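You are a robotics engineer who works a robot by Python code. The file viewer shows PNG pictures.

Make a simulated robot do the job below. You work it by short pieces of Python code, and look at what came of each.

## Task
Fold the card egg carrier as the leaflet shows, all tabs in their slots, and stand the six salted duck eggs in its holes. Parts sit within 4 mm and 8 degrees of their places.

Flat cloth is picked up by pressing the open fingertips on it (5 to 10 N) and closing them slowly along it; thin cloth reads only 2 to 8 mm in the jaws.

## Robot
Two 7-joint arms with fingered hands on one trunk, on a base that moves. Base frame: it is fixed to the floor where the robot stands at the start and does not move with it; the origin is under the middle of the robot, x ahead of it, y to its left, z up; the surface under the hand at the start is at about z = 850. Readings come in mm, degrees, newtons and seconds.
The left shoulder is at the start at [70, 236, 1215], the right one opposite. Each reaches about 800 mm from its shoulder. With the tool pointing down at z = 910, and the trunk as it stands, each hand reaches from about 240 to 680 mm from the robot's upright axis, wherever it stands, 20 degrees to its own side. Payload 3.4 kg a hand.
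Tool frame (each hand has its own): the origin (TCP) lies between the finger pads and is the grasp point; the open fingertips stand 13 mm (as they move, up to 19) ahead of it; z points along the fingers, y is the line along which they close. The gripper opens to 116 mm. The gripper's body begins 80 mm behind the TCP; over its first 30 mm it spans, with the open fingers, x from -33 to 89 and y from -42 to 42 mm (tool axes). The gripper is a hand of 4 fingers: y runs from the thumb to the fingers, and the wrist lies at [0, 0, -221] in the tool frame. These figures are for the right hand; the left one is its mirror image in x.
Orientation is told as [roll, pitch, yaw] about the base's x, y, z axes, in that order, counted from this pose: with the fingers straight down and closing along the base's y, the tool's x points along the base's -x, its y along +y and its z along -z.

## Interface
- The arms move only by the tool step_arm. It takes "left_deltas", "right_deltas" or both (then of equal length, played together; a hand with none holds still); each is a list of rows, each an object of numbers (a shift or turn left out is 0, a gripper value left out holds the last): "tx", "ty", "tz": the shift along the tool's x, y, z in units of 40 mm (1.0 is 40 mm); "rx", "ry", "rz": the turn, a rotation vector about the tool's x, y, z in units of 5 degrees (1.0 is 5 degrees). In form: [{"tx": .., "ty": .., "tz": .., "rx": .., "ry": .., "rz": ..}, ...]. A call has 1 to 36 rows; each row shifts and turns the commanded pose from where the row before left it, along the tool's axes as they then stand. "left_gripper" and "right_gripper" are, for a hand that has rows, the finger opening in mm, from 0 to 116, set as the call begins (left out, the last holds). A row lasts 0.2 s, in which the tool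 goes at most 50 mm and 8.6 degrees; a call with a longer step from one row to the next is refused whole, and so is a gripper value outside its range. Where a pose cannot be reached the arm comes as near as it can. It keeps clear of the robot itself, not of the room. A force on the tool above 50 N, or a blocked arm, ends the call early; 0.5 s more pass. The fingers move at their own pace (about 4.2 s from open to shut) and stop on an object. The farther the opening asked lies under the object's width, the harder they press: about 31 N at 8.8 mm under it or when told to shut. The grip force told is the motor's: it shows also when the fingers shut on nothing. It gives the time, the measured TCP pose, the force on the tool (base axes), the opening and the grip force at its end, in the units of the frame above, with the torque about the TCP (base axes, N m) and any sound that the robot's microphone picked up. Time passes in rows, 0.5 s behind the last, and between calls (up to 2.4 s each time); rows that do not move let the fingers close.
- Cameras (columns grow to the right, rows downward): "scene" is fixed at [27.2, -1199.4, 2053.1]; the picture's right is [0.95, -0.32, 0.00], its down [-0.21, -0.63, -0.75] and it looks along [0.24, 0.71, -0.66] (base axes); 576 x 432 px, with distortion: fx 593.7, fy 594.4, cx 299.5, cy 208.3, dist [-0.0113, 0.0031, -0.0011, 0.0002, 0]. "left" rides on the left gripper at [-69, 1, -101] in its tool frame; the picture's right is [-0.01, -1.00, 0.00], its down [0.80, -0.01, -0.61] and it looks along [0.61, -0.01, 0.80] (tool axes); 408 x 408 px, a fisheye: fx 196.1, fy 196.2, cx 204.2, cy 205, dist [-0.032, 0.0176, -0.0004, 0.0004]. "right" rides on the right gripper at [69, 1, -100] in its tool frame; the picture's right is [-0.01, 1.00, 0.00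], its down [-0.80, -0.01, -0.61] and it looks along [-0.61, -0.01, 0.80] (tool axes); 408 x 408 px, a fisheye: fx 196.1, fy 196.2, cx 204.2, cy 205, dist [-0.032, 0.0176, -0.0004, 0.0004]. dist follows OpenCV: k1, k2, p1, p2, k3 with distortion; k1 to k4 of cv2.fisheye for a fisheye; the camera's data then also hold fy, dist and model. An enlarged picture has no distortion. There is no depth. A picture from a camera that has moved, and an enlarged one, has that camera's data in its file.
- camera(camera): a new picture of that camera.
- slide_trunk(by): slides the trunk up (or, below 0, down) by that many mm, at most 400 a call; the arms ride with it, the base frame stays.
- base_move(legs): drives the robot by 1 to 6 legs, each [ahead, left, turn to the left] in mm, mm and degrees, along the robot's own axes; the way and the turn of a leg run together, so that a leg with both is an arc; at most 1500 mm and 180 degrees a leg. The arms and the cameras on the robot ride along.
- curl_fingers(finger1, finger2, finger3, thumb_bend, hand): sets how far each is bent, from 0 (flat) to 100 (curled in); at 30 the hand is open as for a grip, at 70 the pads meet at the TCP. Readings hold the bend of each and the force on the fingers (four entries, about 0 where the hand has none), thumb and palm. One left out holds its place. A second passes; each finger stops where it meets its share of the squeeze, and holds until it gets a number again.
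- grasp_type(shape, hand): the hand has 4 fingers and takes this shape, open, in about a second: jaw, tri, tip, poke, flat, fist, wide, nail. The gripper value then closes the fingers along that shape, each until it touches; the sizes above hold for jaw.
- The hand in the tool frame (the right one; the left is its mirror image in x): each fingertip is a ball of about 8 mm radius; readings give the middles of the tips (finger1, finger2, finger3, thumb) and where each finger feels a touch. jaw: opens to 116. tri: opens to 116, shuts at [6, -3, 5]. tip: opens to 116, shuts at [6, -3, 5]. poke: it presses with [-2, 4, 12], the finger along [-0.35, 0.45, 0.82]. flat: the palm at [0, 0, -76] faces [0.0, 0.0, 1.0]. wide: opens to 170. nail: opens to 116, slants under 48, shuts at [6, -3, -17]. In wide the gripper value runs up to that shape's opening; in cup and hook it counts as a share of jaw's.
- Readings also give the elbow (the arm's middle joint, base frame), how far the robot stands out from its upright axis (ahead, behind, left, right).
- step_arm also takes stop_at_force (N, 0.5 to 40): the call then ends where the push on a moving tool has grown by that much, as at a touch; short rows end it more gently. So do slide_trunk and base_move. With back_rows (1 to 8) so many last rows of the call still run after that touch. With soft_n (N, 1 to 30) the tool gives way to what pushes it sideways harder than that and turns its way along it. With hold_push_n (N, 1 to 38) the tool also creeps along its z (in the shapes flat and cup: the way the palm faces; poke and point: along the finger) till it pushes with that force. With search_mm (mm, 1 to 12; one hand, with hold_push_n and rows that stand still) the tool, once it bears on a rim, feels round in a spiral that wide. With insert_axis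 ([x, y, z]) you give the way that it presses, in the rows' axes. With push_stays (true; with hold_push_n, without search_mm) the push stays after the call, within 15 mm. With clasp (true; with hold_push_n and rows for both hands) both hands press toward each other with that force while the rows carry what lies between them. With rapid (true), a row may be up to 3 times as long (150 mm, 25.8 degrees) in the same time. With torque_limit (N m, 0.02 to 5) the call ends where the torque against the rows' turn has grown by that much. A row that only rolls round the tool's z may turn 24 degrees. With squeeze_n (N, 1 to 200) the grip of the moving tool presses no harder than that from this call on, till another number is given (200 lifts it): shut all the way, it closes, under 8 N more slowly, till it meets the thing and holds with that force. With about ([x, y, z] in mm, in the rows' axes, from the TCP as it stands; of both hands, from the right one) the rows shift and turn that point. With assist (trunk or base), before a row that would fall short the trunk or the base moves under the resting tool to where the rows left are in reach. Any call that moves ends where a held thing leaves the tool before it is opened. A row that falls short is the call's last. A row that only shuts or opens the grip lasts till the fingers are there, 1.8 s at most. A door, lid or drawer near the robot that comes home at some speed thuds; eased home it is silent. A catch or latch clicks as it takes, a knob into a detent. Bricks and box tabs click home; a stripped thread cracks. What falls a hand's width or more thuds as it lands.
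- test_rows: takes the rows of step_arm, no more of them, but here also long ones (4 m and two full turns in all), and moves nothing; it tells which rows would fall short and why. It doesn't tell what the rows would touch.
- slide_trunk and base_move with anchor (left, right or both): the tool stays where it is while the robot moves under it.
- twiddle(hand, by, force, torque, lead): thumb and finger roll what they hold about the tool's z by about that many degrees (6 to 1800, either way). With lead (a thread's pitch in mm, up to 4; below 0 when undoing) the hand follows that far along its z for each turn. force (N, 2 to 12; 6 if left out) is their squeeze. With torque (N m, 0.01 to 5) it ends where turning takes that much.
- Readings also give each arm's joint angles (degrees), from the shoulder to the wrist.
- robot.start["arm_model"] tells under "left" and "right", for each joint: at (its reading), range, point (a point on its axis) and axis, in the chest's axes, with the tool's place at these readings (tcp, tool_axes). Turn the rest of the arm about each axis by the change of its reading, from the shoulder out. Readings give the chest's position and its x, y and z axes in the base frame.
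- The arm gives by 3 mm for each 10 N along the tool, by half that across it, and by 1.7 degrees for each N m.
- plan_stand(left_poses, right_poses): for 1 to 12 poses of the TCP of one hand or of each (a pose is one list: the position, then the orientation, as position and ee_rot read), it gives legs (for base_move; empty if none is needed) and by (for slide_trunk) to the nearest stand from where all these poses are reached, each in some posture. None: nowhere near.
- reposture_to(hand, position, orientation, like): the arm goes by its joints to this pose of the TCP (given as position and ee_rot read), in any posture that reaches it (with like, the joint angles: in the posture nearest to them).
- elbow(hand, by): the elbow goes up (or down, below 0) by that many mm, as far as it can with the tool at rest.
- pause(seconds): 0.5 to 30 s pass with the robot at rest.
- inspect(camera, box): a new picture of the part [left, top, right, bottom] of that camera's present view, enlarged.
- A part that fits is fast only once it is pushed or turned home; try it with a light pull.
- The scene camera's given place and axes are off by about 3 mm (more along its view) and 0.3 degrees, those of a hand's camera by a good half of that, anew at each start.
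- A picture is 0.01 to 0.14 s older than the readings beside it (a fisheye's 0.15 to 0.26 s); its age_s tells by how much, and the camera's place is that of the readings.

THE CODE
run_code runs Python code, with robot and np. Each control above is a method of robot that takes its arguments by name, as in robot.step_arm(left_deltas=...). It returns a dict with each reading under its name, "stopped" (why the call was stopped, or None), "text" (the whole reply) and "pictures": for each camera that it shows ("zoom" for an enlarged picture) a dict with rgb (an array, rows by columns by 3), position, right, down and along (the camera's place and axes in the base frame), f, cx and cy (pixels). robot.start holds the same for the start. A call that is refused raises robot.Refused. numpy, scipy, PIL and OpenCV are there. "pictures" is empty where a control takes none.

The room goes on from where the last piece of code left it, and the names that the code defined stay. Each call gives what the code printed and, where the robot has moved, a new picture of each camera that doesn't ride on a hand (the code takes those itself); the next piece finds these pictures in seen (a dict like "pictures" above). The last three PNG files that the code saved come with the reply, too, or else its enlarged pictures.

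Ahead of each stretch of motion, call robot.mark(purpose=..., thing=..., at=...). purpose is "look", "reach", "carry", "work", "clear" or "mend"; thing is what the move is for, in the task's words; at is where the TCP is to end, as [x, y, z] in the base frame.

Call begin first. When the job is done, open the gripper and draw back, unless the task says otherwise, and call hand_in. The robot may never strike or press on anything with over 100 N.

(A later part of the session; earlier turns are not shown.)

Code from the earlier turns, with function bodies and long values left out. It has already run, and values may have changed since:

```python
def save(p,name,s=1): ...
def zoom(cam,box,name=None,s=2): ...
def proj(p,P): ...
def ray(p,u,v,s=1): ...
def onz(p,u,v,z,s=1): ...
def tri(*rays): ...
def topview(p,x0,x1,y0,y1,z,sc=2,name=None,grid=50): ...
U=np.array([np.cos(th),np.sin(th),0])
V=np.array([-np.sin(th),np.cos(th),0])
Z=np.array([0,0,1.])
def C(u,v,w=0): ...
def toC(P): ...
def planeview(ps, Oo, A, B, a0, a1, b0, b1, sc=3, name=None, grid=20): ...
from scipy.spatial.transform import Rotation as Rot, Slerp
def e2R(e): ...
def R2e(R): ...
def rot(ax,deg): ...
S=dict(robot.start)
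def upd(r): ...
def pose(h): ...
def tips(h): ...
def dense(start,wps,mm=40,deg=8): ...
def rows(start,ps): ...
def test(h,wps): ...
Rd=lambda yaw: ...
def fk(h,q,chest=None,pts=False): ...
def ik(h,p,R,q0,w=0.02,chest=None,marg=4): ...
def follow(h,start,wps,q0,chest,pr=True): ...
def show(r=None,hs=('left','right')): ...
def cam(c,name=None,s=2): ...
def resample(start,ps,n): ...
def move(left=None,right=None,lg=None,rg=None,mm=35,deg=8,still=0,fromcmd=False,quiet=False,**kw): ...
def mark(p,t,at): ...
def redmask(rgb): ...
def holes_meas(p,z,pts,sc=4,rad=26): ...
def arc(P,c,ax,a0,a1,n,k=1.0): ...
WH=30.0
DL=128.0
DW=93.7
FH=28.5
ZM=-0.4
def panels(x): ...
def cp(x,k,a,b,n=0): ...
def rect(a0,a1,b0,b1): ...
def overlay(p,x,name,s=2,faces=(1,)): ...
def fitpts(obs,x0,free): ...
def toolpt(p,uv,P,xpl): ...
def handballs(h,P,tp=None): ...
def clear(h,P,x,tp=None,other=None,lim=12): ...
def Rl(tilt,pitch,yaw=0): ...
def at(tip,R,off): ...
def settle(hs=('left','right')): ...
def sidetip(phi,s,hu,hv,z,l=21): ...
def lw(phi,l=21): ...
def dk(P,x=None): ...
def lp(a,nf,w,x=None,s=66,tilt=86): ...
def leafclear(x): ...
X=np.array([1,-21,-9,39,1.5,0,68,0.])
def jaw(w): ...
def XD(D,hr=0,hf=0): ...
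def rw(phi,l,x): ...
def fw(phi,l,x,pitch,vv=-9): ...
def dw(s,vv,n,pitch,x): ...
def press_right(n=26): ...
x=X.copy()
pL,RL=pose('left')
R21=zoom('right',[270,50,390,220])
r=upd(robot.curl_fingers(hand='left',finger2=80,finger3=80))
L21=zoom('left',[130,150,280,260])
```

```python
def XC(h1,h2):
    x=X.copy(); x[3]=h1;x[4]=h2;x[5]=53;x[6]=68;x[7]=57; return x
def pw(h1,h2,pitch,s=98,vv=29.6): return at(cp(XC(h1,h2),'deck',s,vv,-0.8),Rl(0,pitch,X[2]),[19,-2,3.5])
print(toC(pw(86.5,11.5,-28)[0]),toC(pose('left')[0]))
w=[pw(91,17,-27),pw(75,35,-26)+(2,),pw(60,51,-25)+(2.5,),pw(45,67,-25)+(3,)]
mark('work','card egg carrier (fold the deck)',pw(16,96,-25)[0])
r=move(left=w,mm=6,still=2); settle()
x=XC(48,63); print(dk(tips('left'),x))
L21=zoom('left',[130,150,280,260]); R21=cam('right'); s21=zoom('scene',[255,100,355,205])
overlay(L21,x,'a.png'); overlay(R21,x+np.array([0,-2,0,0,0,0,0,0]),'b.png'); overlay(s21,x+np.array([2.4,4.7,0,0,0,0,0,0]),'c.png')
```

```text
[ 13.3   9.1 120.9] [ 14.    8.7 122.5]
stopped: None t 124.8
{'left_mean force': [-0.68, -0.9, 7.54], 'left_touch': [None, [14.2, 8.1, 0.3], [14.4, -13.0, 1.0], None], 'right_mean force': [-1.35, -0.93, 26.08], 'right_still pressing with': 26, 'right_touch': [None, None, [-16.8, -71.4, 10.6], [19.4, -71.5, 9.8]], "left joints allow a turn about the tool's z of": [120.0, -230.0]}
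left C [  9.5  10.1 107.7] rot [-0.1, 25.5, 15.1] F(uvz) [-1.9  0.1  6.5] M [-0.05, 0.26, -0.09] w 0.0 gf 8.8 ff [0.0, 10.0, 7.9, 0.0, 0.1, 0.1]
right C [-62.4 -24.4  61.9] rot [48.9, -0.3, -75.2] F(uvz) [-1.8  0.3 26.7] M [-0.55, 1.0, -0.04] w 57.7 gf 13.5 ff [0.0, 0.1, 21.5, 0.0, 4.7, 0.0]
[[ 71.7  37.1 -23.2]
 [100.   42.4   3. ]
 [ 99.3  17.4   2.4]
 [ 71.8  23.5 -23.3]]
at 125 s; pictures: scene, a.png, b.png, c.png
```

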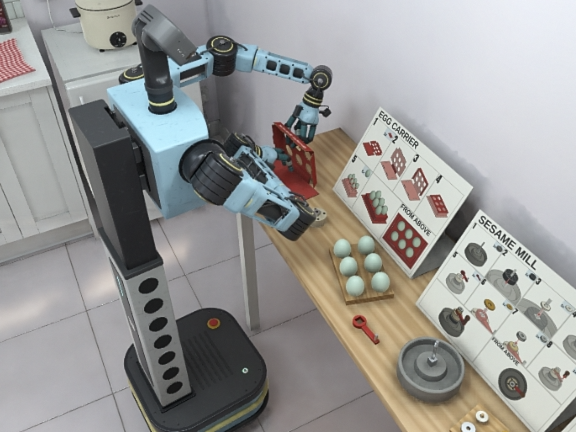

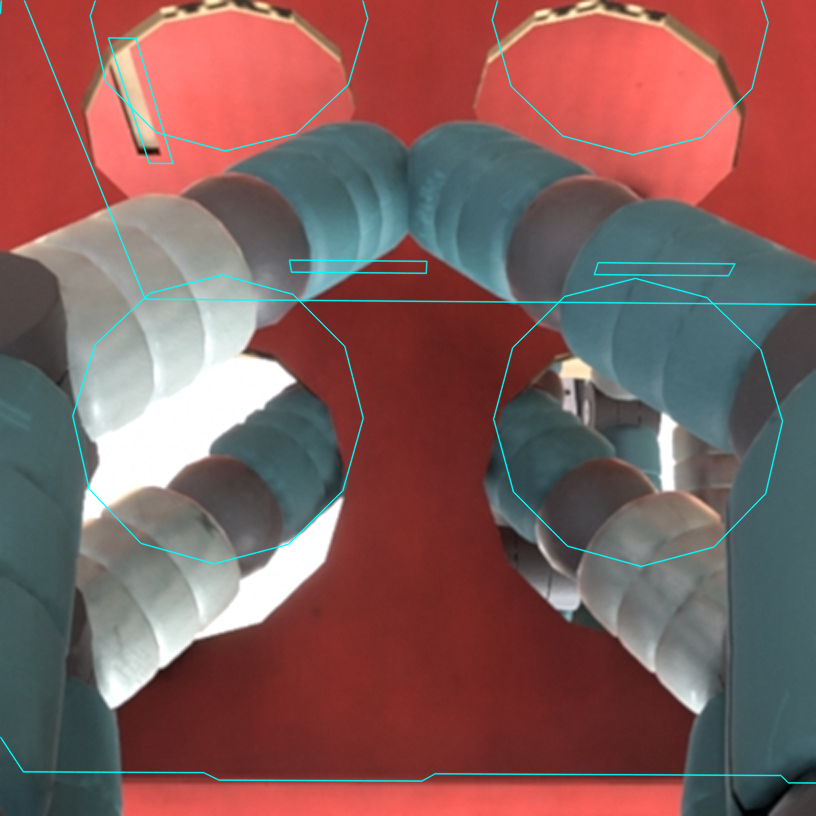

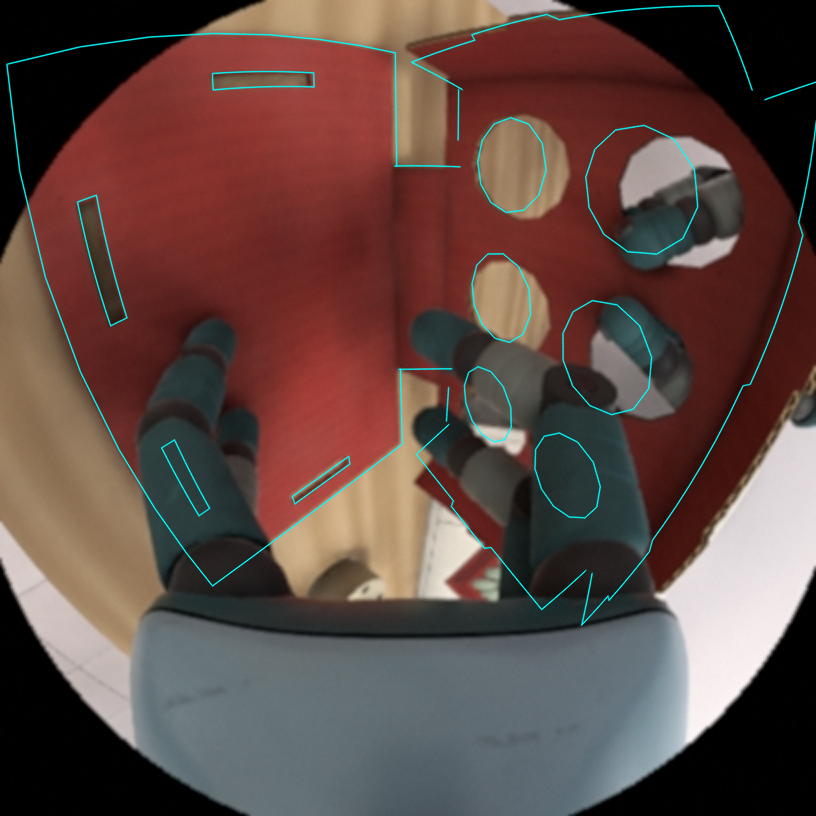

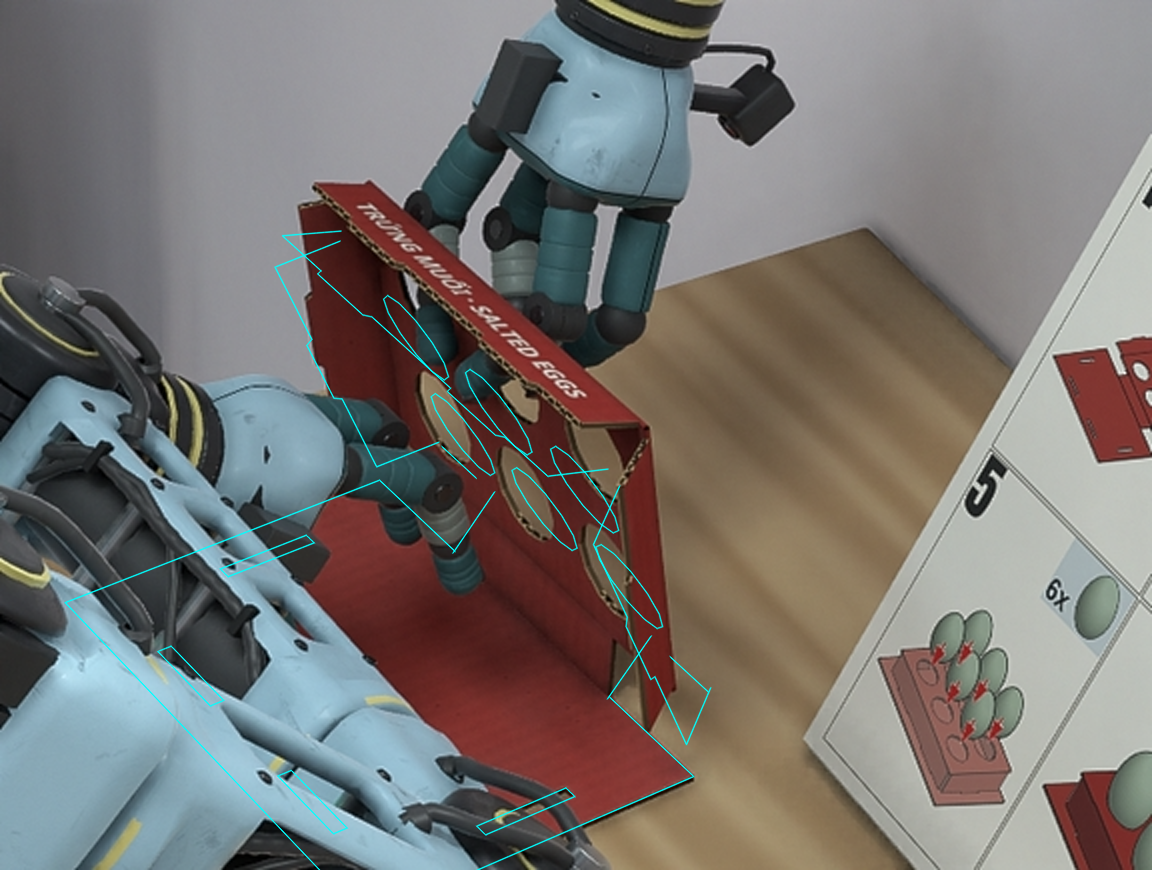

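```python
xs=fitpts([(s21,(692,777),('base',0,-111.7,1.4)),(s21,(613,641),('wall',WH,-55,1.4)),(s21,(650,728),('right',FH,-60.3,-1.4)),(s21,(626,470),('right',FH,60.3,-1.4)),(s21,(581,422),('front',FH,-91,-1.4)),(s21,(316,184),('front',FH,91,-1.4)),(s21,(646,428),('deck',DL,-DW,0)),(s21,(370,183),('deck',DL,DW,0)),(s21,(299,207),('left',FH,60.3,1.4)),(s21,(610,697),('base',0,-55,1.4))],XC(82,22)+np.array([2.4,4.7,0,0,0,0,0,0]),[3,4,5,6,7])
x=XC(xs[3],xs[4]); print(dk(tips('left'),x)); 
pL,RL=pose('left'); print([dk(pL+RL@np.array(t),x) for t in S['left_touch'] if t])
c,rr,lab=handballs('left',pose('left')); rim=np.array([cp(x,'deck',93+19.5*np.cos(t),vv+19.5*np.sin(t),-1.4) for vv in(0,58) for t in np.linspace(-1.3,1.3,27)])
print((np.linalg.norm(c[:,None]-rim[None],axis=2)-rr[:,None]).min())
```

```text
fit [  3.4 -16.3  -9.   86.4   9.3  65.2  66.6  55.5] res [0.6 1.4 2.2 5.1 1.2 0.2 1.5 0.9 0.5 0.3]
[[ 65.9  37.1 -20.7]
 [ 86.3  42.4  12.1]
 [ 85.7  17.4  11.3]
 [ 66.   23.5 -20.7]]
[array([87. , 40.4,  5.3]), array([86.5, 19.3,  5.8])]
-7.831868551575156
at 125 s; pictures: none, as the robot has not moved
```

```python
xl=fitpts([(L21,(228,3),('deck',15,58,-1.4)),(L21,(84,108),('deck',35,78,-1.4)),(L21,(355,108),('deck',35,38,-1.4)),(L21,(473,110),('deck',35,20,-1.4)),(L21,(744,113),('deck',35,-20,-1.4)),(L21,(345,485),('deck',93,38,-1.4)),(L21,(484,485),('deck',93,20,-1.4)),(L21,(262,622),('deck',110.3,48,-1.4)),(L21,(327,560),('deck',103,40.7,-1.4)),(L21,(160,154),('base',-84,90.7,1.4))],XC(82,22),[0,1,3,4])
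xr=fitpts([(R21,(394,53),('base',0,111.7,1.4)),(R21,(396,167),('base',0,55,1.4)),(R21,(446,167),('wall',WH-1.4,55,1.4)),(R21,(524,166),('deck',35,58,1.4)),(R21,(682,201),('deck',93,58,1.4)),(R21,(406,50),('left',FH,-60.3,1.4)),(R21,(414,482),('right',FH,-60.3,1.4)),(R21,(401,444),('base',0,-111.7,1.4))],XC(82,22),[0,1,3,4])
for x in (xl,xr):
    print(dk(tips('left'),x)[1:3]); rim=np.array([cp(x,'deck',93+19.5*np.cos(t),vv+19.5*np.sin(t),-1.4) for vv in(0,58) for t in np.linspace(-1.3,1.3,27)])
    print((np.linalg.norm(c[:,None]-rim[None],axis=2)-rr[:,None]).min())
```

```text
fit [  4.8 -19.7  -9.   92.3   3.1  53.   68.   57. ] res [0.1 0.2 0.2 0.5 0.4 0.1 0.5 0.8 1.  0.6]
fit [  0.5 -23.2  -9.   84.8  11.2  53.   68.   57. ] res [0.1 0.5 0.2 1.  0.3 1.  0.1 0.3]
[[86.2 40.5 12.9]
 [85.7 15.5 12.2]]
-7.713292913140647
[[86.5 44.7 12.1]
 [85.9 19.7 11.4]]
-8.808996366953487
at 125 s; pictures: none, as the robot has not moved
```

```python
x0=XC(85.5,10.5); pL,RL=pose('left')
cpt=RL.T@(cp(x0,'deck',87,30,5)-pL)
def ww(h1,h2,pitch): return at(cp(XC(h1,h2),'deck',87,30,5),Rl(0,pitch,X[2]),cpt)
r=move(left=[ww(81,17,-21),ww(74,26,-18),ww(66,37,-15),ww(56,50,-12)],mm=2.5,deg=2.5,still=2); settle()
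x=XC(58,47); print(dk(tips('left'),x))
L21=zoom('left',[130,150,280,260]); R21=cam('right'); s21=zoom('scene',[255,100,355,205])
overlay(L21,x,'a.png'); overlay(R21,x+np.array([0,-2,0,0,0,0,0,0]),'b.png'); overlay(s21,x+np.array([2.4,4.7,0,0,0,0,0,0]),'c.png')
```

```text
stopped: None t 126.9
{'left_mean force': [-2.38, -3.31, 2.79], 'left_touch': [None, [14.3, 8.9, 2.7], [13.6, -12.4, 1.2], None], 'right_mean force': [-1.04, -0.02, 25.89], 'right_still pressing with': 26, 'right_touch': [None, None, [-16.7, -71.2, 9.7], [19.8, -71.8, 10.4]], "left joints allow a turn about the tool's z of": [130.0, -220.0]}
left C [  9.6   9.  101.7] rot [-0.1, 12.4, 14.8] F(uvz) [-2.9 -1.1  2.8] M [0.03, 0.35, -0.05] w 0.0 gf 13.6 ff [0.0, 14.9, 12.3, 0.0, 0.1, 0.0]
right C [-62.4 -24.4  61.9] rot [49.0, -0.3, -75.3] F(uvz) [-0.8 -0.1 26.4] M [-0.54, 0.99, -0.03] w 57.3 gf 13.4 ff [0.1, 0.0, 21.3, 0.0, 4.8, 0.0]
[[ 65.1  35.2 -21.2]
 [ 83.6  41.1  12.1]
 [ 82.9  15.7  12.1]
 [ 65.3  21.6 -21.2]]
at 127 s; pictures: scene, a.png, b.png, c.png
```

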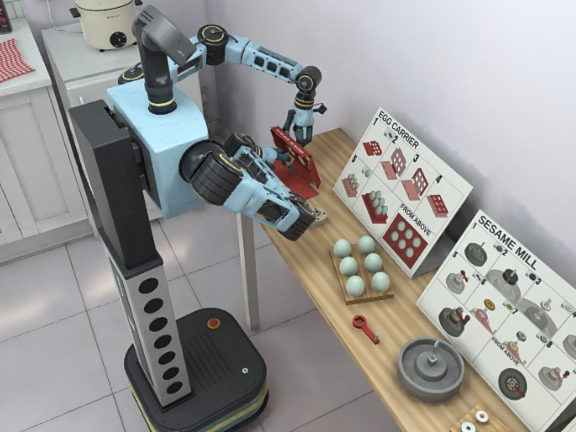

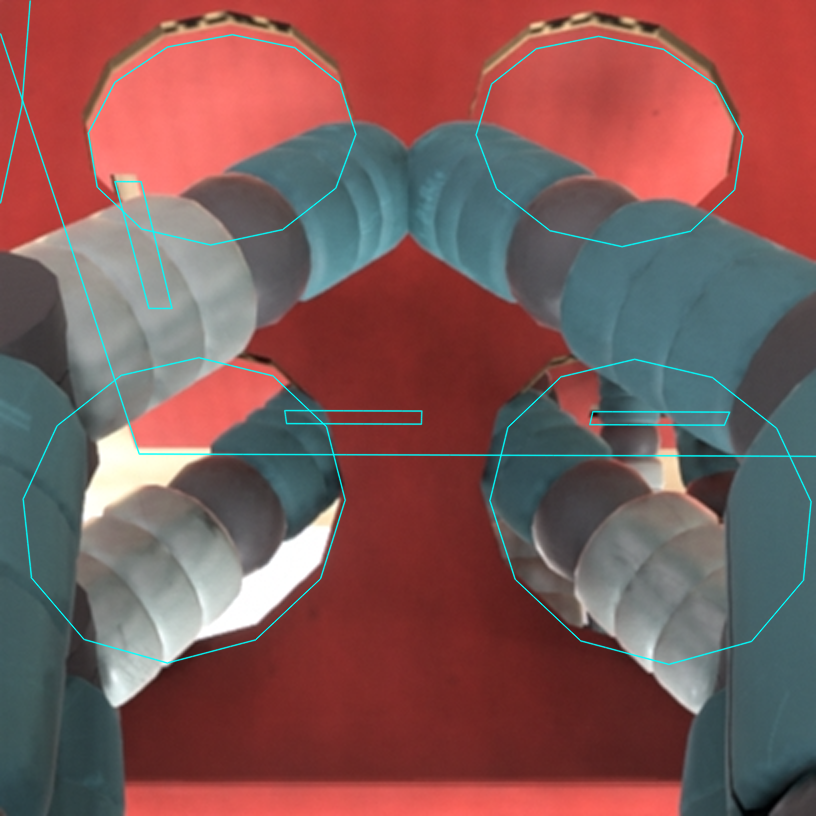

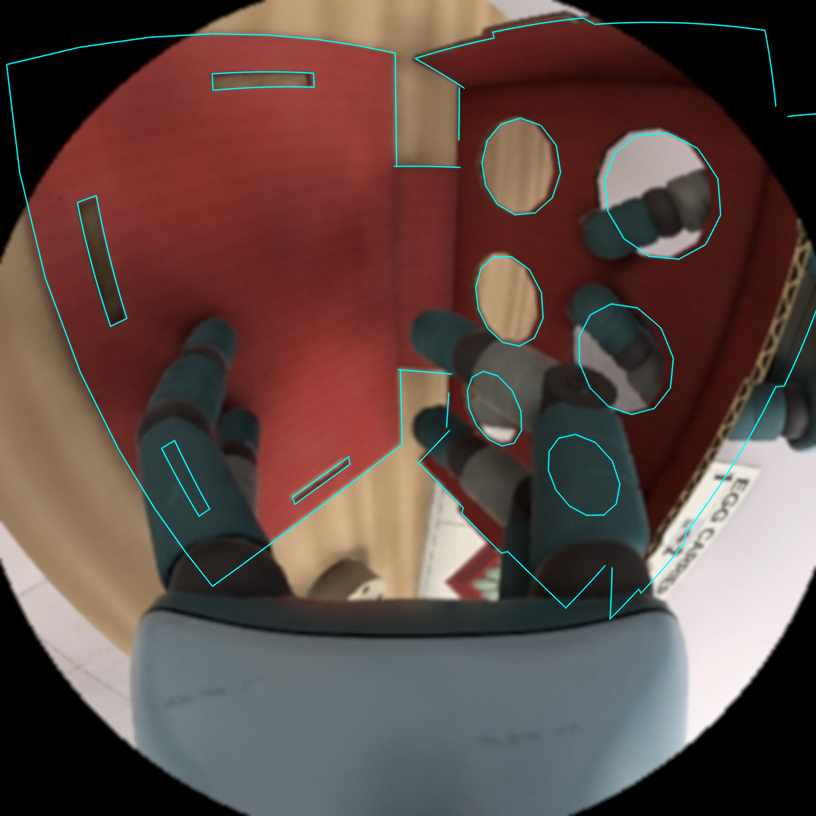

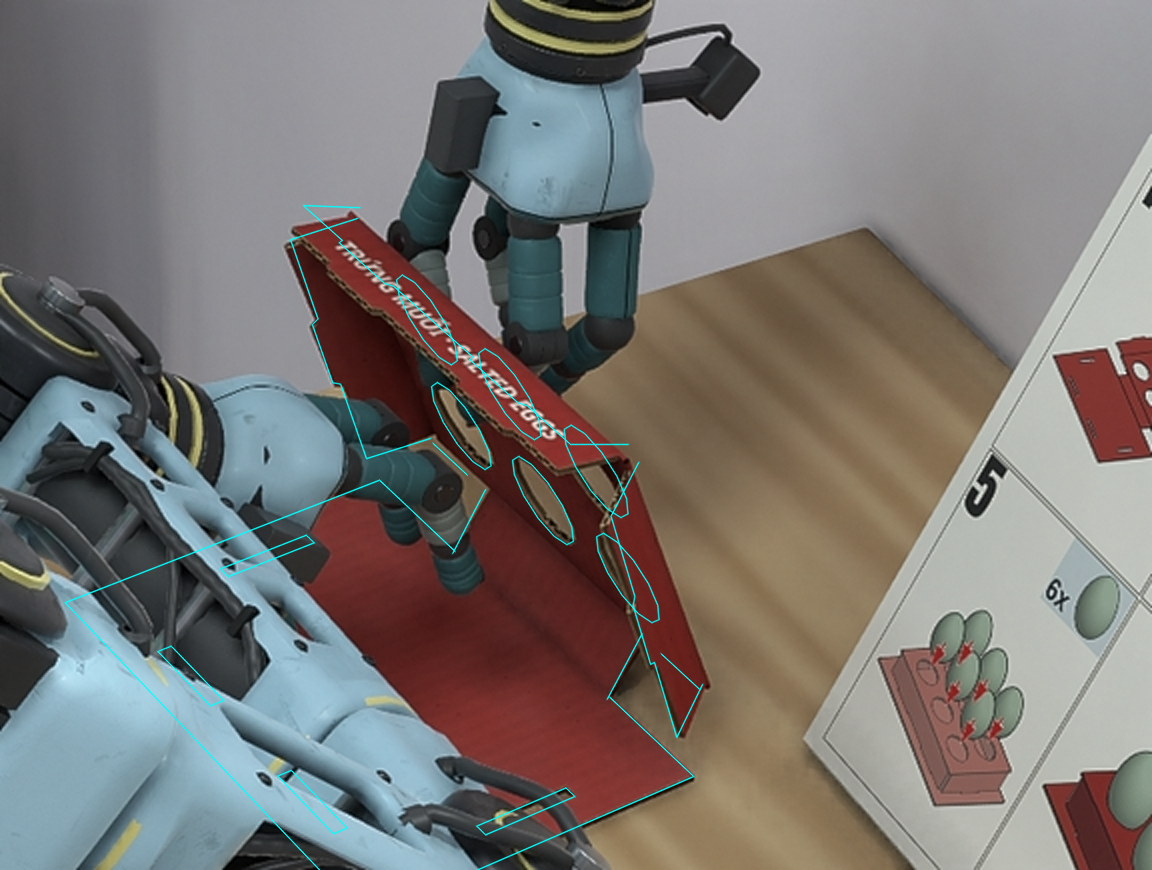

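```python
def ww(h1,h2): return at(cp(XC(h1,h2),'deck',87,30,5),Rl(0,h1+h2-121,X[2]),cpt)
print(toC(ww(54,55)[0]))
r=move(left=[ww(45,65),ww(35,75.5),ww(25,86),ww(14,97.5)],mm=3,deg=2.5,still=2); settle()
x=XC(17,94); x[5]=66; print(dk(tips('left'),x))
L21=zoom('left',[130,150,280,260]); R21=cam('right'); s21=zoom('scene',[255,100,355,205])
overlay(L21,x,'a.png'); overlay(R21,x+np.array([0,-2,0,0,0,0,0,0]),'b.png'); overlay(s21,x+np.array([2.4,4.7,0,0,0,0,0,0]),'c.png')
```

```text
[  4.4  11.2 101.9]
stopped: None t 129.1
{'left_mean force': [-2.38, -4.12, 4.59], 'left_touch': [None, [14.1, 7.4, 1.4], [13.6, -14.1, 0.8], None], 'right_mean force': [-1.07, 0.01, 25.83], 'right_still pressing with': 26, 'right_touch': [None, None, [-17.1, -71.3, 9.6], [19.5, -72.0, 10.2]], "left joints allow a turn about the tool's z of": [130.0, -220.0]}
left C [14.7  9.4 84.4] rot [0.2, 8.8, 14.9] F(uvz) [-4.3 -2.7  4.3] M [0.06, 0.3, -0.01] w 0.0 gf 10.7 ff [0.0, 12.0, 9.4, 0.0, 0.1, 0.0]
right C [-62.5 -24.4  61.9] rot [49.0, -0.2, -75.3] F(uvz) [-0.8 -0.2 25.8] M [-0.55, 0.92, -0.08] w 57.3 gf 13.5 ff [0.0, 0.1, 21.3, 0.0, 4.5, 0.1]
[[ 65.8  35.6 -20.9]
 [ 85.7  40.7  11.7]
 [ 85.   16.   11.5]
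 [ 66.   22.  -20.9]]
at 129 s; pictures: scene, a.png, b.png, c.png
```

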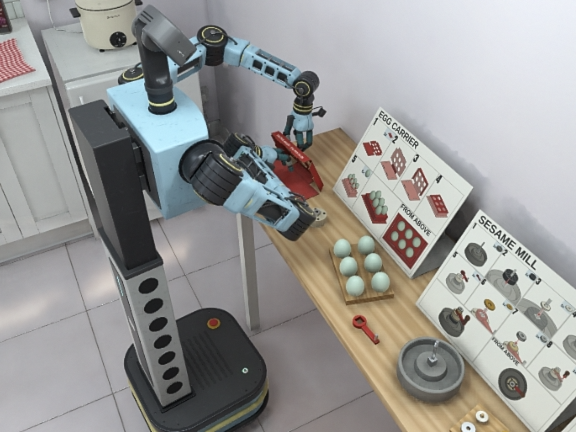

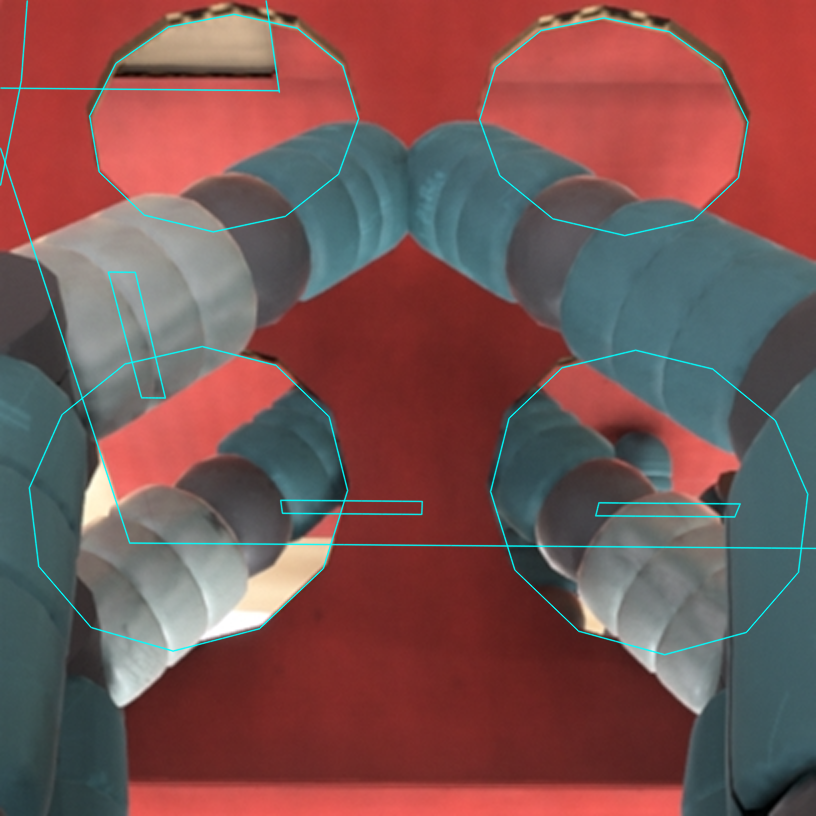

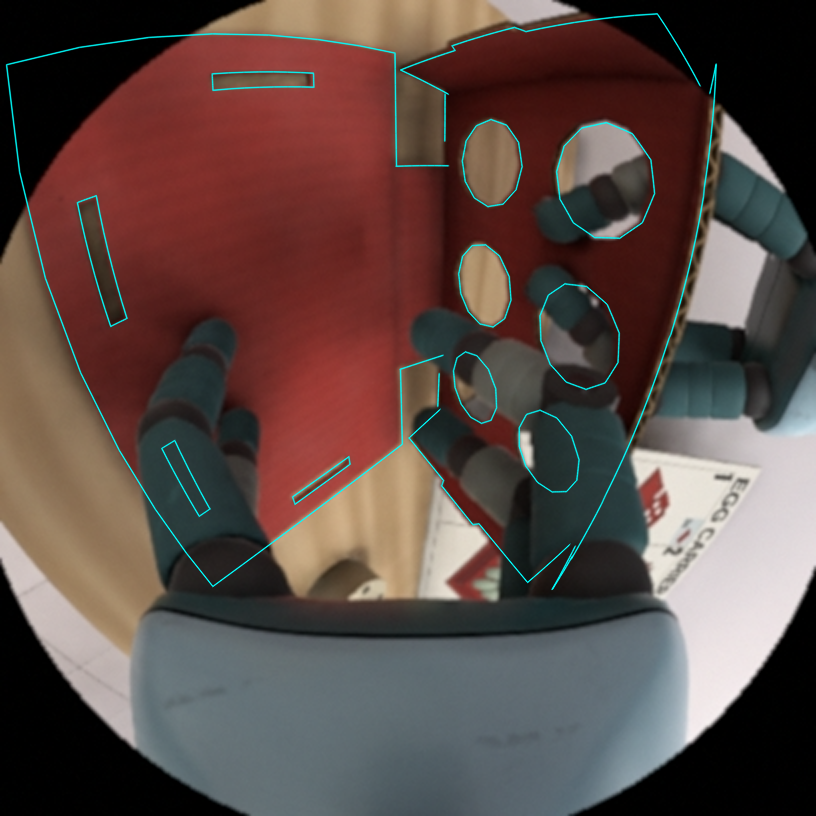

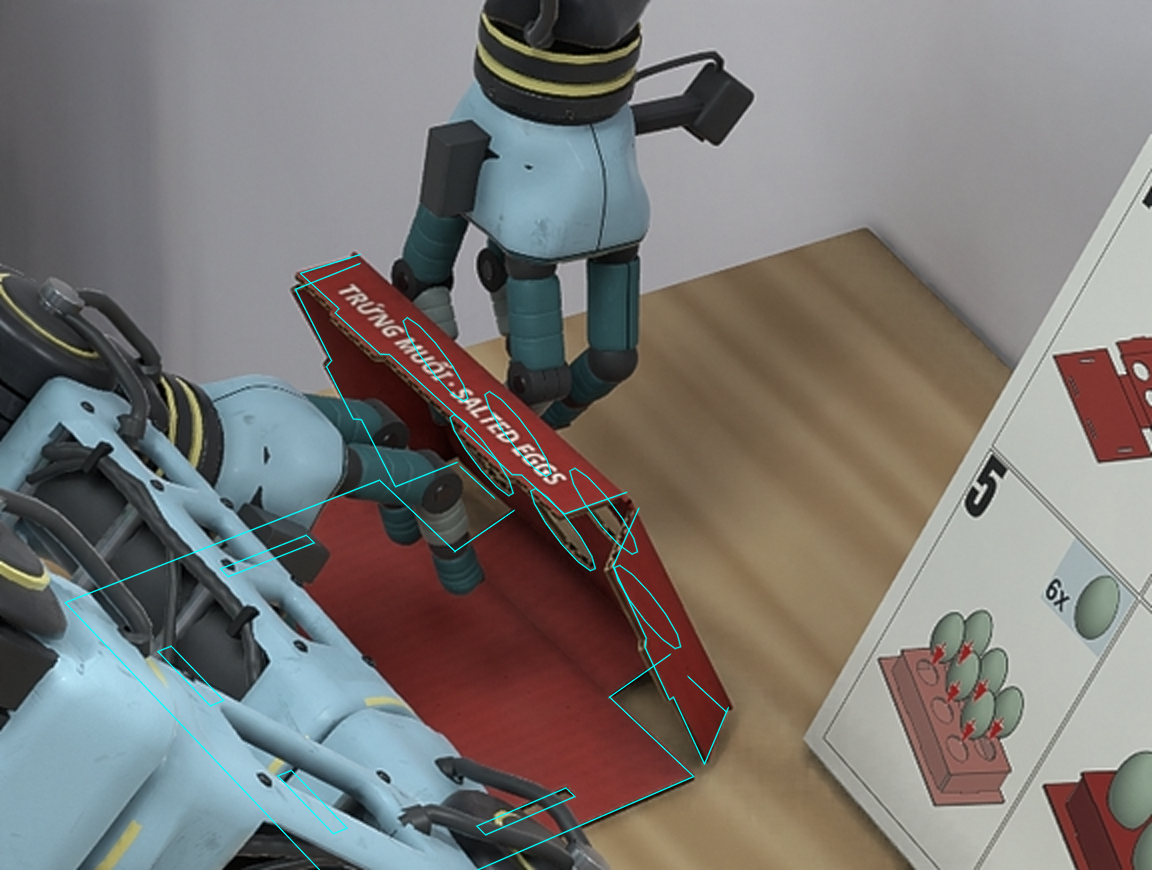

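```python
def XC(h1,h2,du=None,dv=None,yw=None):
    x=X.copy(); x[3]=h1;x[4]=h2;x[5]=66;x[6]=67;x[7]=56
    if du is not None: x[:3]=du,dv,yw
    return x
def cw(x,alpha): return at(cp(x,'deck',87,30,5),Rl(0,x[3]+x[4]-90-alpha,x[2]),cpt)
XF=XC(90,90,4,-3,-6)
def Rr_(tilt,yaw,pitch=0): return rot(Z,yaw)@rot(V,-pitch)@rot(U,tilt)@Rd(24+180)
def jawr(w): d=w/2+8; return np.array([[19,d,5],[-19,d,5],[-19,-d,5],[19,-d,5.]])
def vb(x,vv,z,uu=-91,w=29,tilt=43): return at(cp(x,'base',uu,vv,z),Rr_(tilt,x[2]),[0,w/2+8,5])
pr,Rr=pose('right')
Rmid=Rot.from_matrix(Rr)*Rot.from_rotvec(0.5*Rot.from_matrix(Rr.T@vb(XF,-135,20)[1]).as_rotvec())
wr=[(pr+20*Z-6*U,Rr),(pr+32*Z-50*U-8*V,Rr),(C(-135,-100,85),Rmid.as_matrix()),vb(XF,-150,45)]
xrel=XC(52,54)
p0=pose('right'); k=0
for P in wr:
    for Q in dense(p0,[P],20,10): print(clear('right',Q,xrel,None if k<2 else jawr(45),handballs('left',cw(xrel,31)),20),end=' | ')
    print(); p0=P; k+=1
test('right',wr+[vb(XF,-103,12)]); follow('right',pose('right'),wr+[vb(XF,-103,12)],S['right_joint angles'],None)
wl=[cw(xrel,31),cw(XC(66,66,2,-17,-8.5),56),cw(XC(78,78,3,-10,-7),56),cw(XF,56)]
test('left',wl)
print(clear('right',vb(XF,-103,12),XF,jawr(29),handballs('left',cw(XF,56)),40))
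```

```text
base:f4_d0.0 9.6 front:f1_d1.0 18.0 table:f4_d0.0 12.6 other:f1_d0.5 18.5 | base:f4_d0.0 19.6 front:f1_d1.0 12.2 | 
 |  |  | 
 |  |  |  |  |  | 
 |  |  |  |  | right:f4_p 13.4 | 
right every row is in reach
right fingertips at the last pose, as now bent (base frame): [[466.0, 142.0, 866.0], [429.0, 131.0, 864.0], [412.0, 182.0, 914.0], [448.0, 193.0, 915.0]]
   right [-69.  -22.3  81.4] [  43.7    9.4  -83.7  114.5   -4.2 -104.6   82.4] err 0.0 elbow [ 368.4 -123.3 1019.3]
   right [-113.   -30.3   93.4] [  35.6   10.4  -82.6  123.4  -12.7 -111.    77.6] err 0.0 elbow [ 341.2 -135.1  994.6]
   right [-135. -100.   85.] [  -9.3  -19.   -28.5  133.5  -18.1 -111.    57.1] err 8.4 elbow [136.9 -61.4 959.9]
   right [-100.8 -129.7   63.6] [   8.     2.7   -5.2  112.6   50.2 -109.6  114. ] err 19.7 elbow [ 245.2 -149.1  948.3]
   right [-95.9 -82.9  30.6] [   5.8   -0.3  -11.7  108.3   44.5 -101.9  113. ] err 0.0 elbow [ 230.7 -134.9  945.8]
left left hand would fall short: row 4 (row 4: the arm would meet the other arm; short by 8.0 mm and 6.0 degrees; the last pose is in reach with the trunk moved by -50.0 mm; with assist the robot looks for a place from which the rows are in reach)
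left fingertips at the last pose, as now bent (base frame): [[438.0, 273.0, 887.0], [407.0, 267.0, 866.0], [414.0, 244.0, 866.0], [442.0, 260.0, 888.0]]
base:f1_d0.0 2.6 deck:f3_d0.0 3.3 front:f3_d0.0 12.6 right:f2_d0.1 -7.3 table:f1_d0.0 5.6 other:f3_d0.0 28.0
at 129 s; pictures: scene
```

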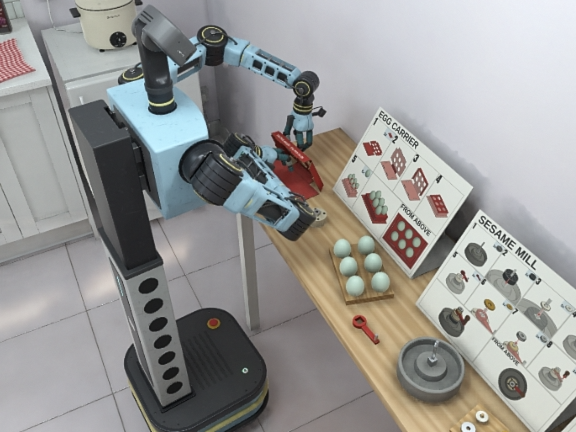

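```python
xrel=XC(55,51)
r=move(left=[cw(XC(30,80),31),cw(XC(43,65),31),cw(xrel,31)],mm=7)
wr=[(pr+20*Z-6*U,Rr,10),(pr+34*Z-50*U-8*V,Rr),(C(-135,-100,95),Rmid.as_matrix()),vb(XF,-142,58)]
mark('reach','card egg carrier (right flap)',vb(XF,-120,14)[0])
r=move(right=wr,rg=29,squeeze_n=20,mm=20,deg=7,still=1); settle()
print(toC(tips('right')),S['right_elbow'])
R22=cam('right'); s22=zoom('scene',[255,100,355,205])
overlay(R22,xrel+np.array([0,-2,0,0,0,0,0,0]),'b.png'); overlay(s22,xrel+np.array([2.4,4.7,0,0,0,0,0,0]),'c.png')
wl=[cw(XC(66,66,2,-17,-8.5),56),cw(XC(78,78,3,-10,-7),56),cw(XF,56)]
test('left',wl)
```

```text
stopped: None t 130.5
{'left_touch': [None, [14.1, 7.2, 0.3], [14.2, -13.9, 0.0], None], 'right_still pressing with': 26, 'right_touch': [None, None, [-18.4, -72.2, 9.9], [19.8, -71.5, 10.6]], "left joints allow a turn about the tool's z of": [130.0, -220.0]}
left C [10.  10.3 98.6] rot [0.0, 14.3, 15.1] F(uvz) [-1.1 -4.5 -0.1] M [0.03, 0.12, -0.05] w 0.0 gf 7.8 ff [0.1, 8.5, 7.0, 0.1, 0.1, 0.0]
right C [-62.1 -24.4  61.8] rot [48.9, -0.3, -75.2] F(uvz) [-1.3 -0.1 25.9] M [-0.53, 1.03, -0.07] w 57.3 gf 13.3 ff [0.0, 0.0, 21.5, 0.0, 4.6, 0.0]
stopped: None t 136.6
{'left_touch': [None, [14.2, 7.6, -5.6], [14.5, -11.1, -6.2], None], "right joints allow a turn about the tool's z of": [60.0, -300.0]}
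left C [12.5 11.2 98.5] rot [-0.2, 14.6, 15.1] F(uvz) [0.4 0.4 0.2] M [-0.03, 0.03, -0.02] w 0.0 gf 1.2 ff [0.0, 1.4, 1.5, 0.0, 0.0, 0.1]
right C [ -97.2 -122.1   66.9] rot [-43.0, 1.3, -162.0] F(uvz) [ 0.3 -0.1 -0.1] M [-0.01, 0.02, 0.03] w 29.0 gf 0.0 ff [0.1, 0.0, 0.0, 0.1, 0.0, 0.0]
[[ -79.5 -137.    48.4]
 [-117.3 -131.9   49.2]
 [-115.3  -99.9   80.2]
 [ -76.3 -103.2   80. ]] [270.6, -209.2, 961.4]
left every row is in reach
left fingertips at the last pose, as now bent (base frame): [[436.0, 270.0, 890.0], [404.0, 263.0, 869.0], [410.0, 245.0, 870.0], [440.0, 258.0, 890.0]]
at 137 s; pictures: scene, b.png, c.png
```

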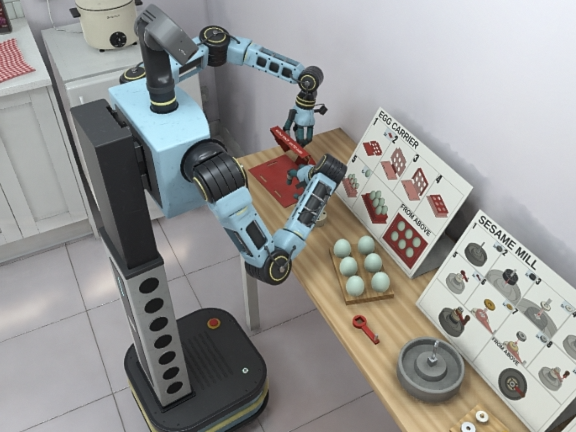

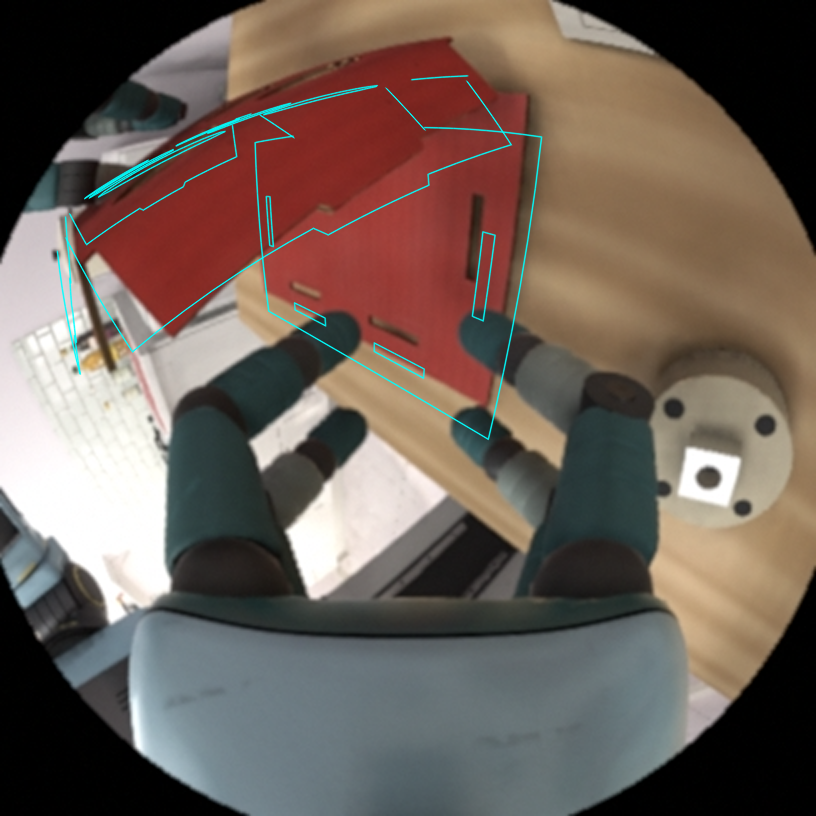

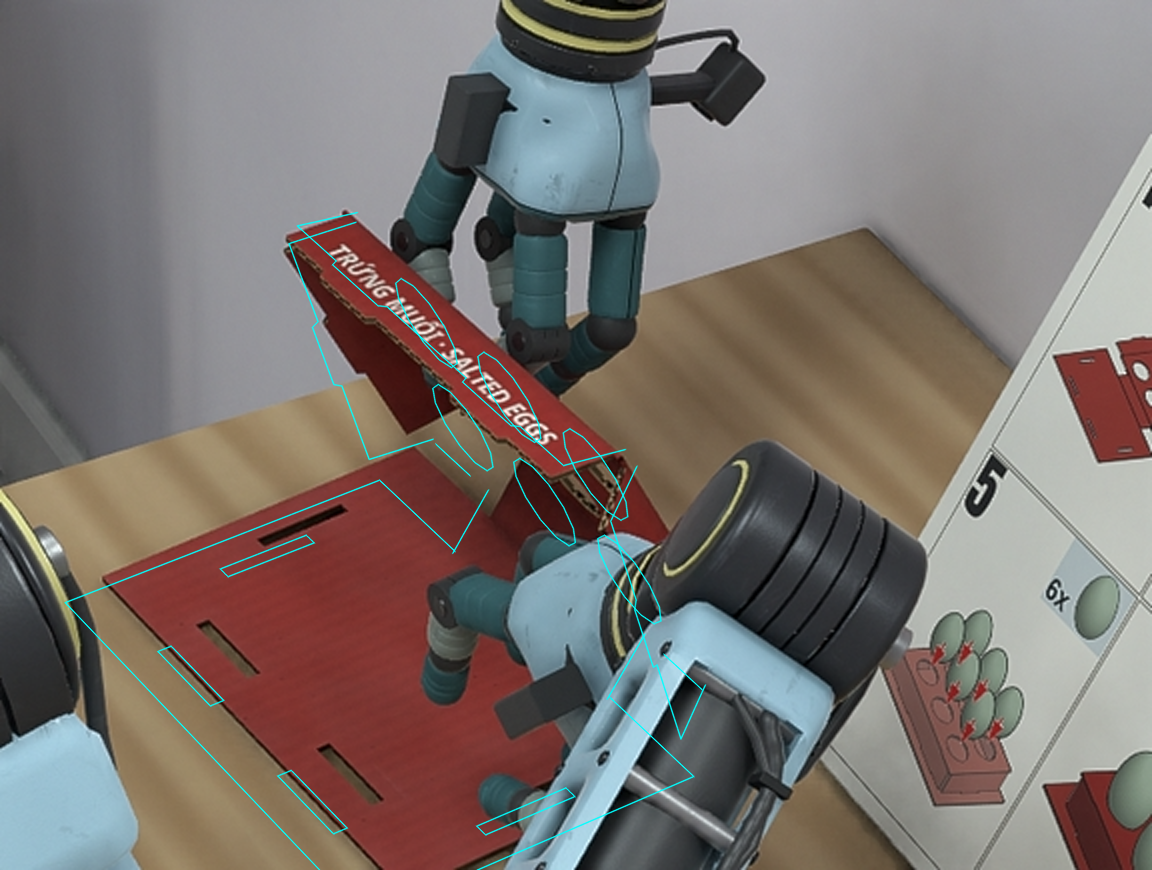

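```python
mark('work','card egg carrier (close the deck)',cw(XF,56)[0])
r=upd(robot.curl_fingers(hand='left',finger2=82,finger3=82)); settle(); show(r); print(S['left_fingertips'])
L23=zoom('left',[130,130,280,280],'a.png'); R23=cam('right','b.png'); cam('left','c.png');
```

```text
stopped: None t 138.2
{'left_mean force': [0.12, 0.04, -0.02], 'left_touch': [None, [27.2, 32.1, -27.2], [27.9, -34.9, -27.7], None], 'right_mean force': [0.12, 0.22, 0.02]}
left C [  8.1  11.3 101.2] rot [-0.03, 14.7, 15.21] F(uvz) [-0.5  0.3  1.2] M [-0.05, 0.0, 0.02] w 0.0 gf 0.5 ff [0.0, 0.6, 0.7, 0.1, 0.0, 0.1]
right C [ -97.  -120.4   67.2] rot [-43.02, 1.19, -161.73] F(uvz) [0.  0.3 0. ] M [-0.01, -0.03, -0.01] w 29.0 gf 0.1 ff [0.0, 0.0, 0.0, 0.0, 0.0, 0.1]
[[-19.0, 4.7, 4.9], [19.5, 3.9, 0.3], [19.2, -6.9, -0.1], [-18.9, -8.9, 4.8]]
at 138 s; pictures: scene, a.png, b.png, c.png
```

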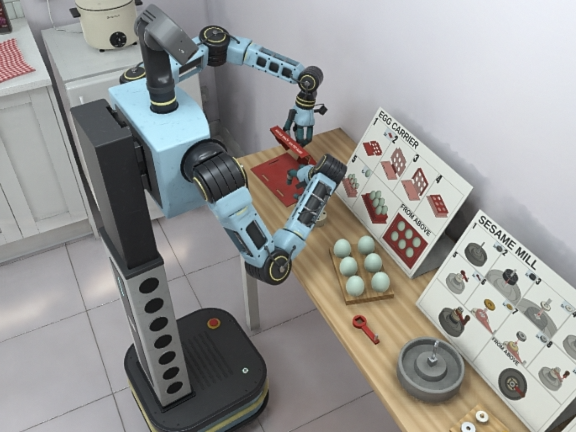

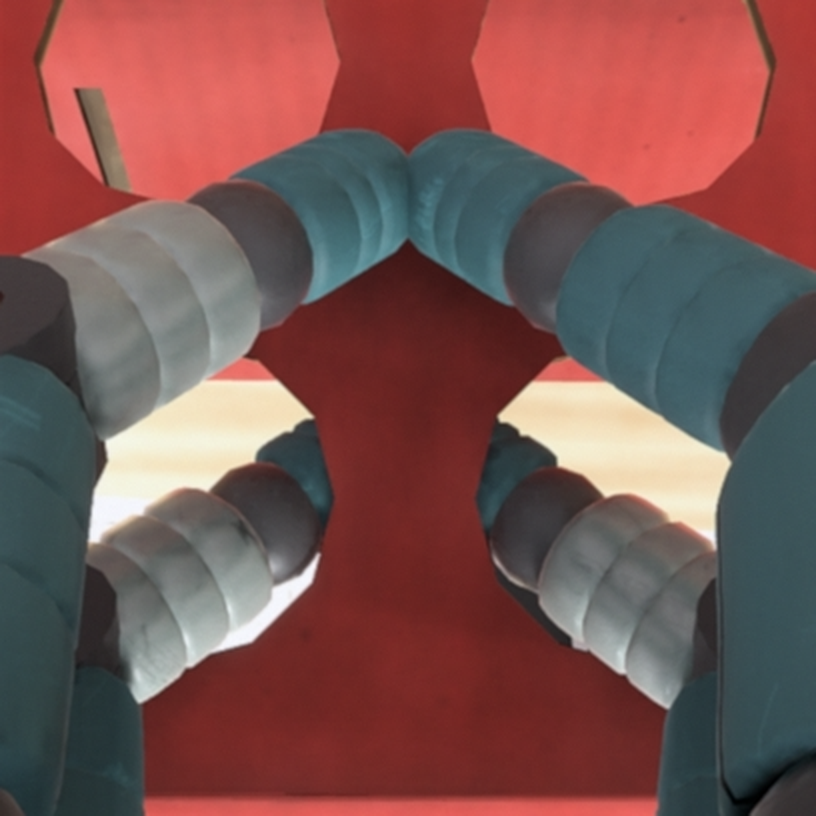

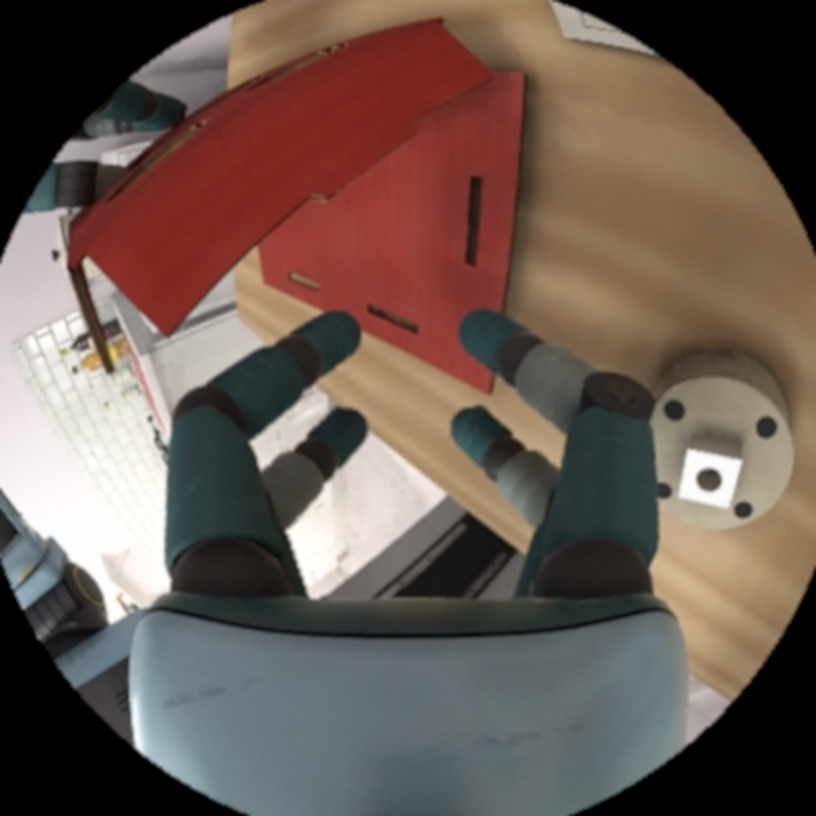

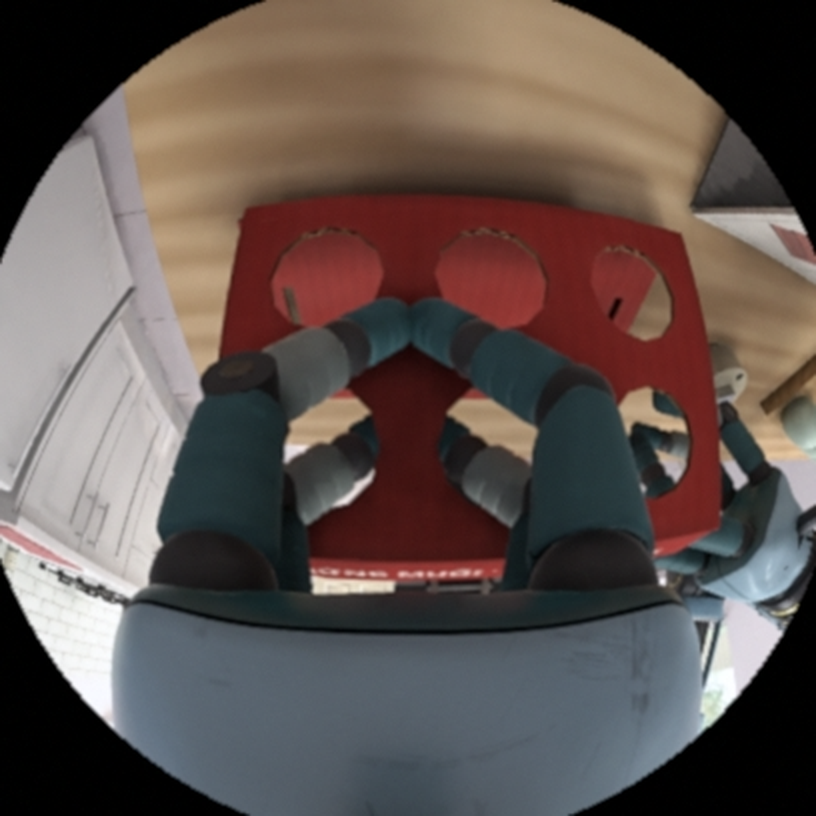

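```python
_pan=panels
def panels(x):
    du,dv,yw,h1,h2,hf,hl,hr=x[:8]; dz,bp=(x[8],x[9]) if len(x)>9 else (0,0)
    Rz=rot(Z,yw); v=Rz@V; Rb=rot(v,-bp); u=Rb@Rz@U; zz=Rb@Z; o=C(du,dv,ZM+dz); d={'base':(o,u,v,zz)}
    R1=rot(v,-h1); d['wall']=(o,R1@u,v,R1@zz)
    R2=rot(v,-h1-h2); o2=o+WH*R1@u; a=R2@u; n=R2@zz; d['deck']=(o2,a,v,n)
    R3=rot(v,-hf); d['front']=(o2+DL*a,R3@a,v,R3@n)
    for k,s,h in (('left',1,hl),('right',-1,hr)):
        c,sn=np.cos(np.radians(h)),np.sin(np.radians(h)); d[k]=(o2+DL/2*a+s*DW*v,s*v*c+n*sn,a,n*c-s*v*sn)
    return d
x=np.array([28,-20,-9,50,62,67,67,56,12,5.])
x=fitpts([(L23,(36,68),('deck',35,78,-1.4)),(L23,(340,62),('deck',35,38,-1.4)),(L23,(471,62),('deck',35,20,-1.4)),(L23,(777,68),('deck',35,-20,-1.4)),(L23,(335,498),('deck',93,38,-1.4)),(L23,(474,498),('deck',93,20,-1.4)),(L23,(246,646),('deck',110.3,48,-1.4)),(L23,(317,580),('deck',103,40.7,-1.4)),
(R23,(524,72),('base',0,-111.7,1.4)),(R23,(488,392),('base',-146,-111.7,1.4)),(R23,(264,282),('base',-146,111.7,1.4)),(R23,(482,177),('base',-44,-96.7,1.4)),(R23,(465,264),('base',-84,-90.7,1.4)),(R23,(441,18),('deck',0,-DW,0)),(R23,(492,76),('right',FH,-60.3,-1.4)),(R23,(169,335),('right',FH,60.3,-1.4)),(R23,(73,266),('deck',DL,-DW,0)),(R23,(110,371),('front',FH,-91,0))],x,[0,1,2,3,4,5,7,8,9])
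print(dk(tips('left'),x),'alpha',x[3]+x[4]+x[9]-90+14.7,toC(cp(x,'base',-146,0,-1.4)))
```

```text
fit [ 26.2 -20.8  -9.   55.   60.8  64.3  67.   57.9   8.3   4.3] res [1.4 0.2 0.5 1.1 0.6 0.3 1.5 1.2 0.8 1.4 0.4 0.6 0.5 0.7 0.4 1.6 1.4 0.9]
[[ 60.8  33.7 -10.7]
 [ 91.1  32.8  13.4]
 [ 91.2  22.   12.8]
 [ 60.9  20.1 -10.8]] alpha 44.73630362853085 [-117.5    1.9   -4.5]
at 138 s; pictures: none, as the robot has not moved
```

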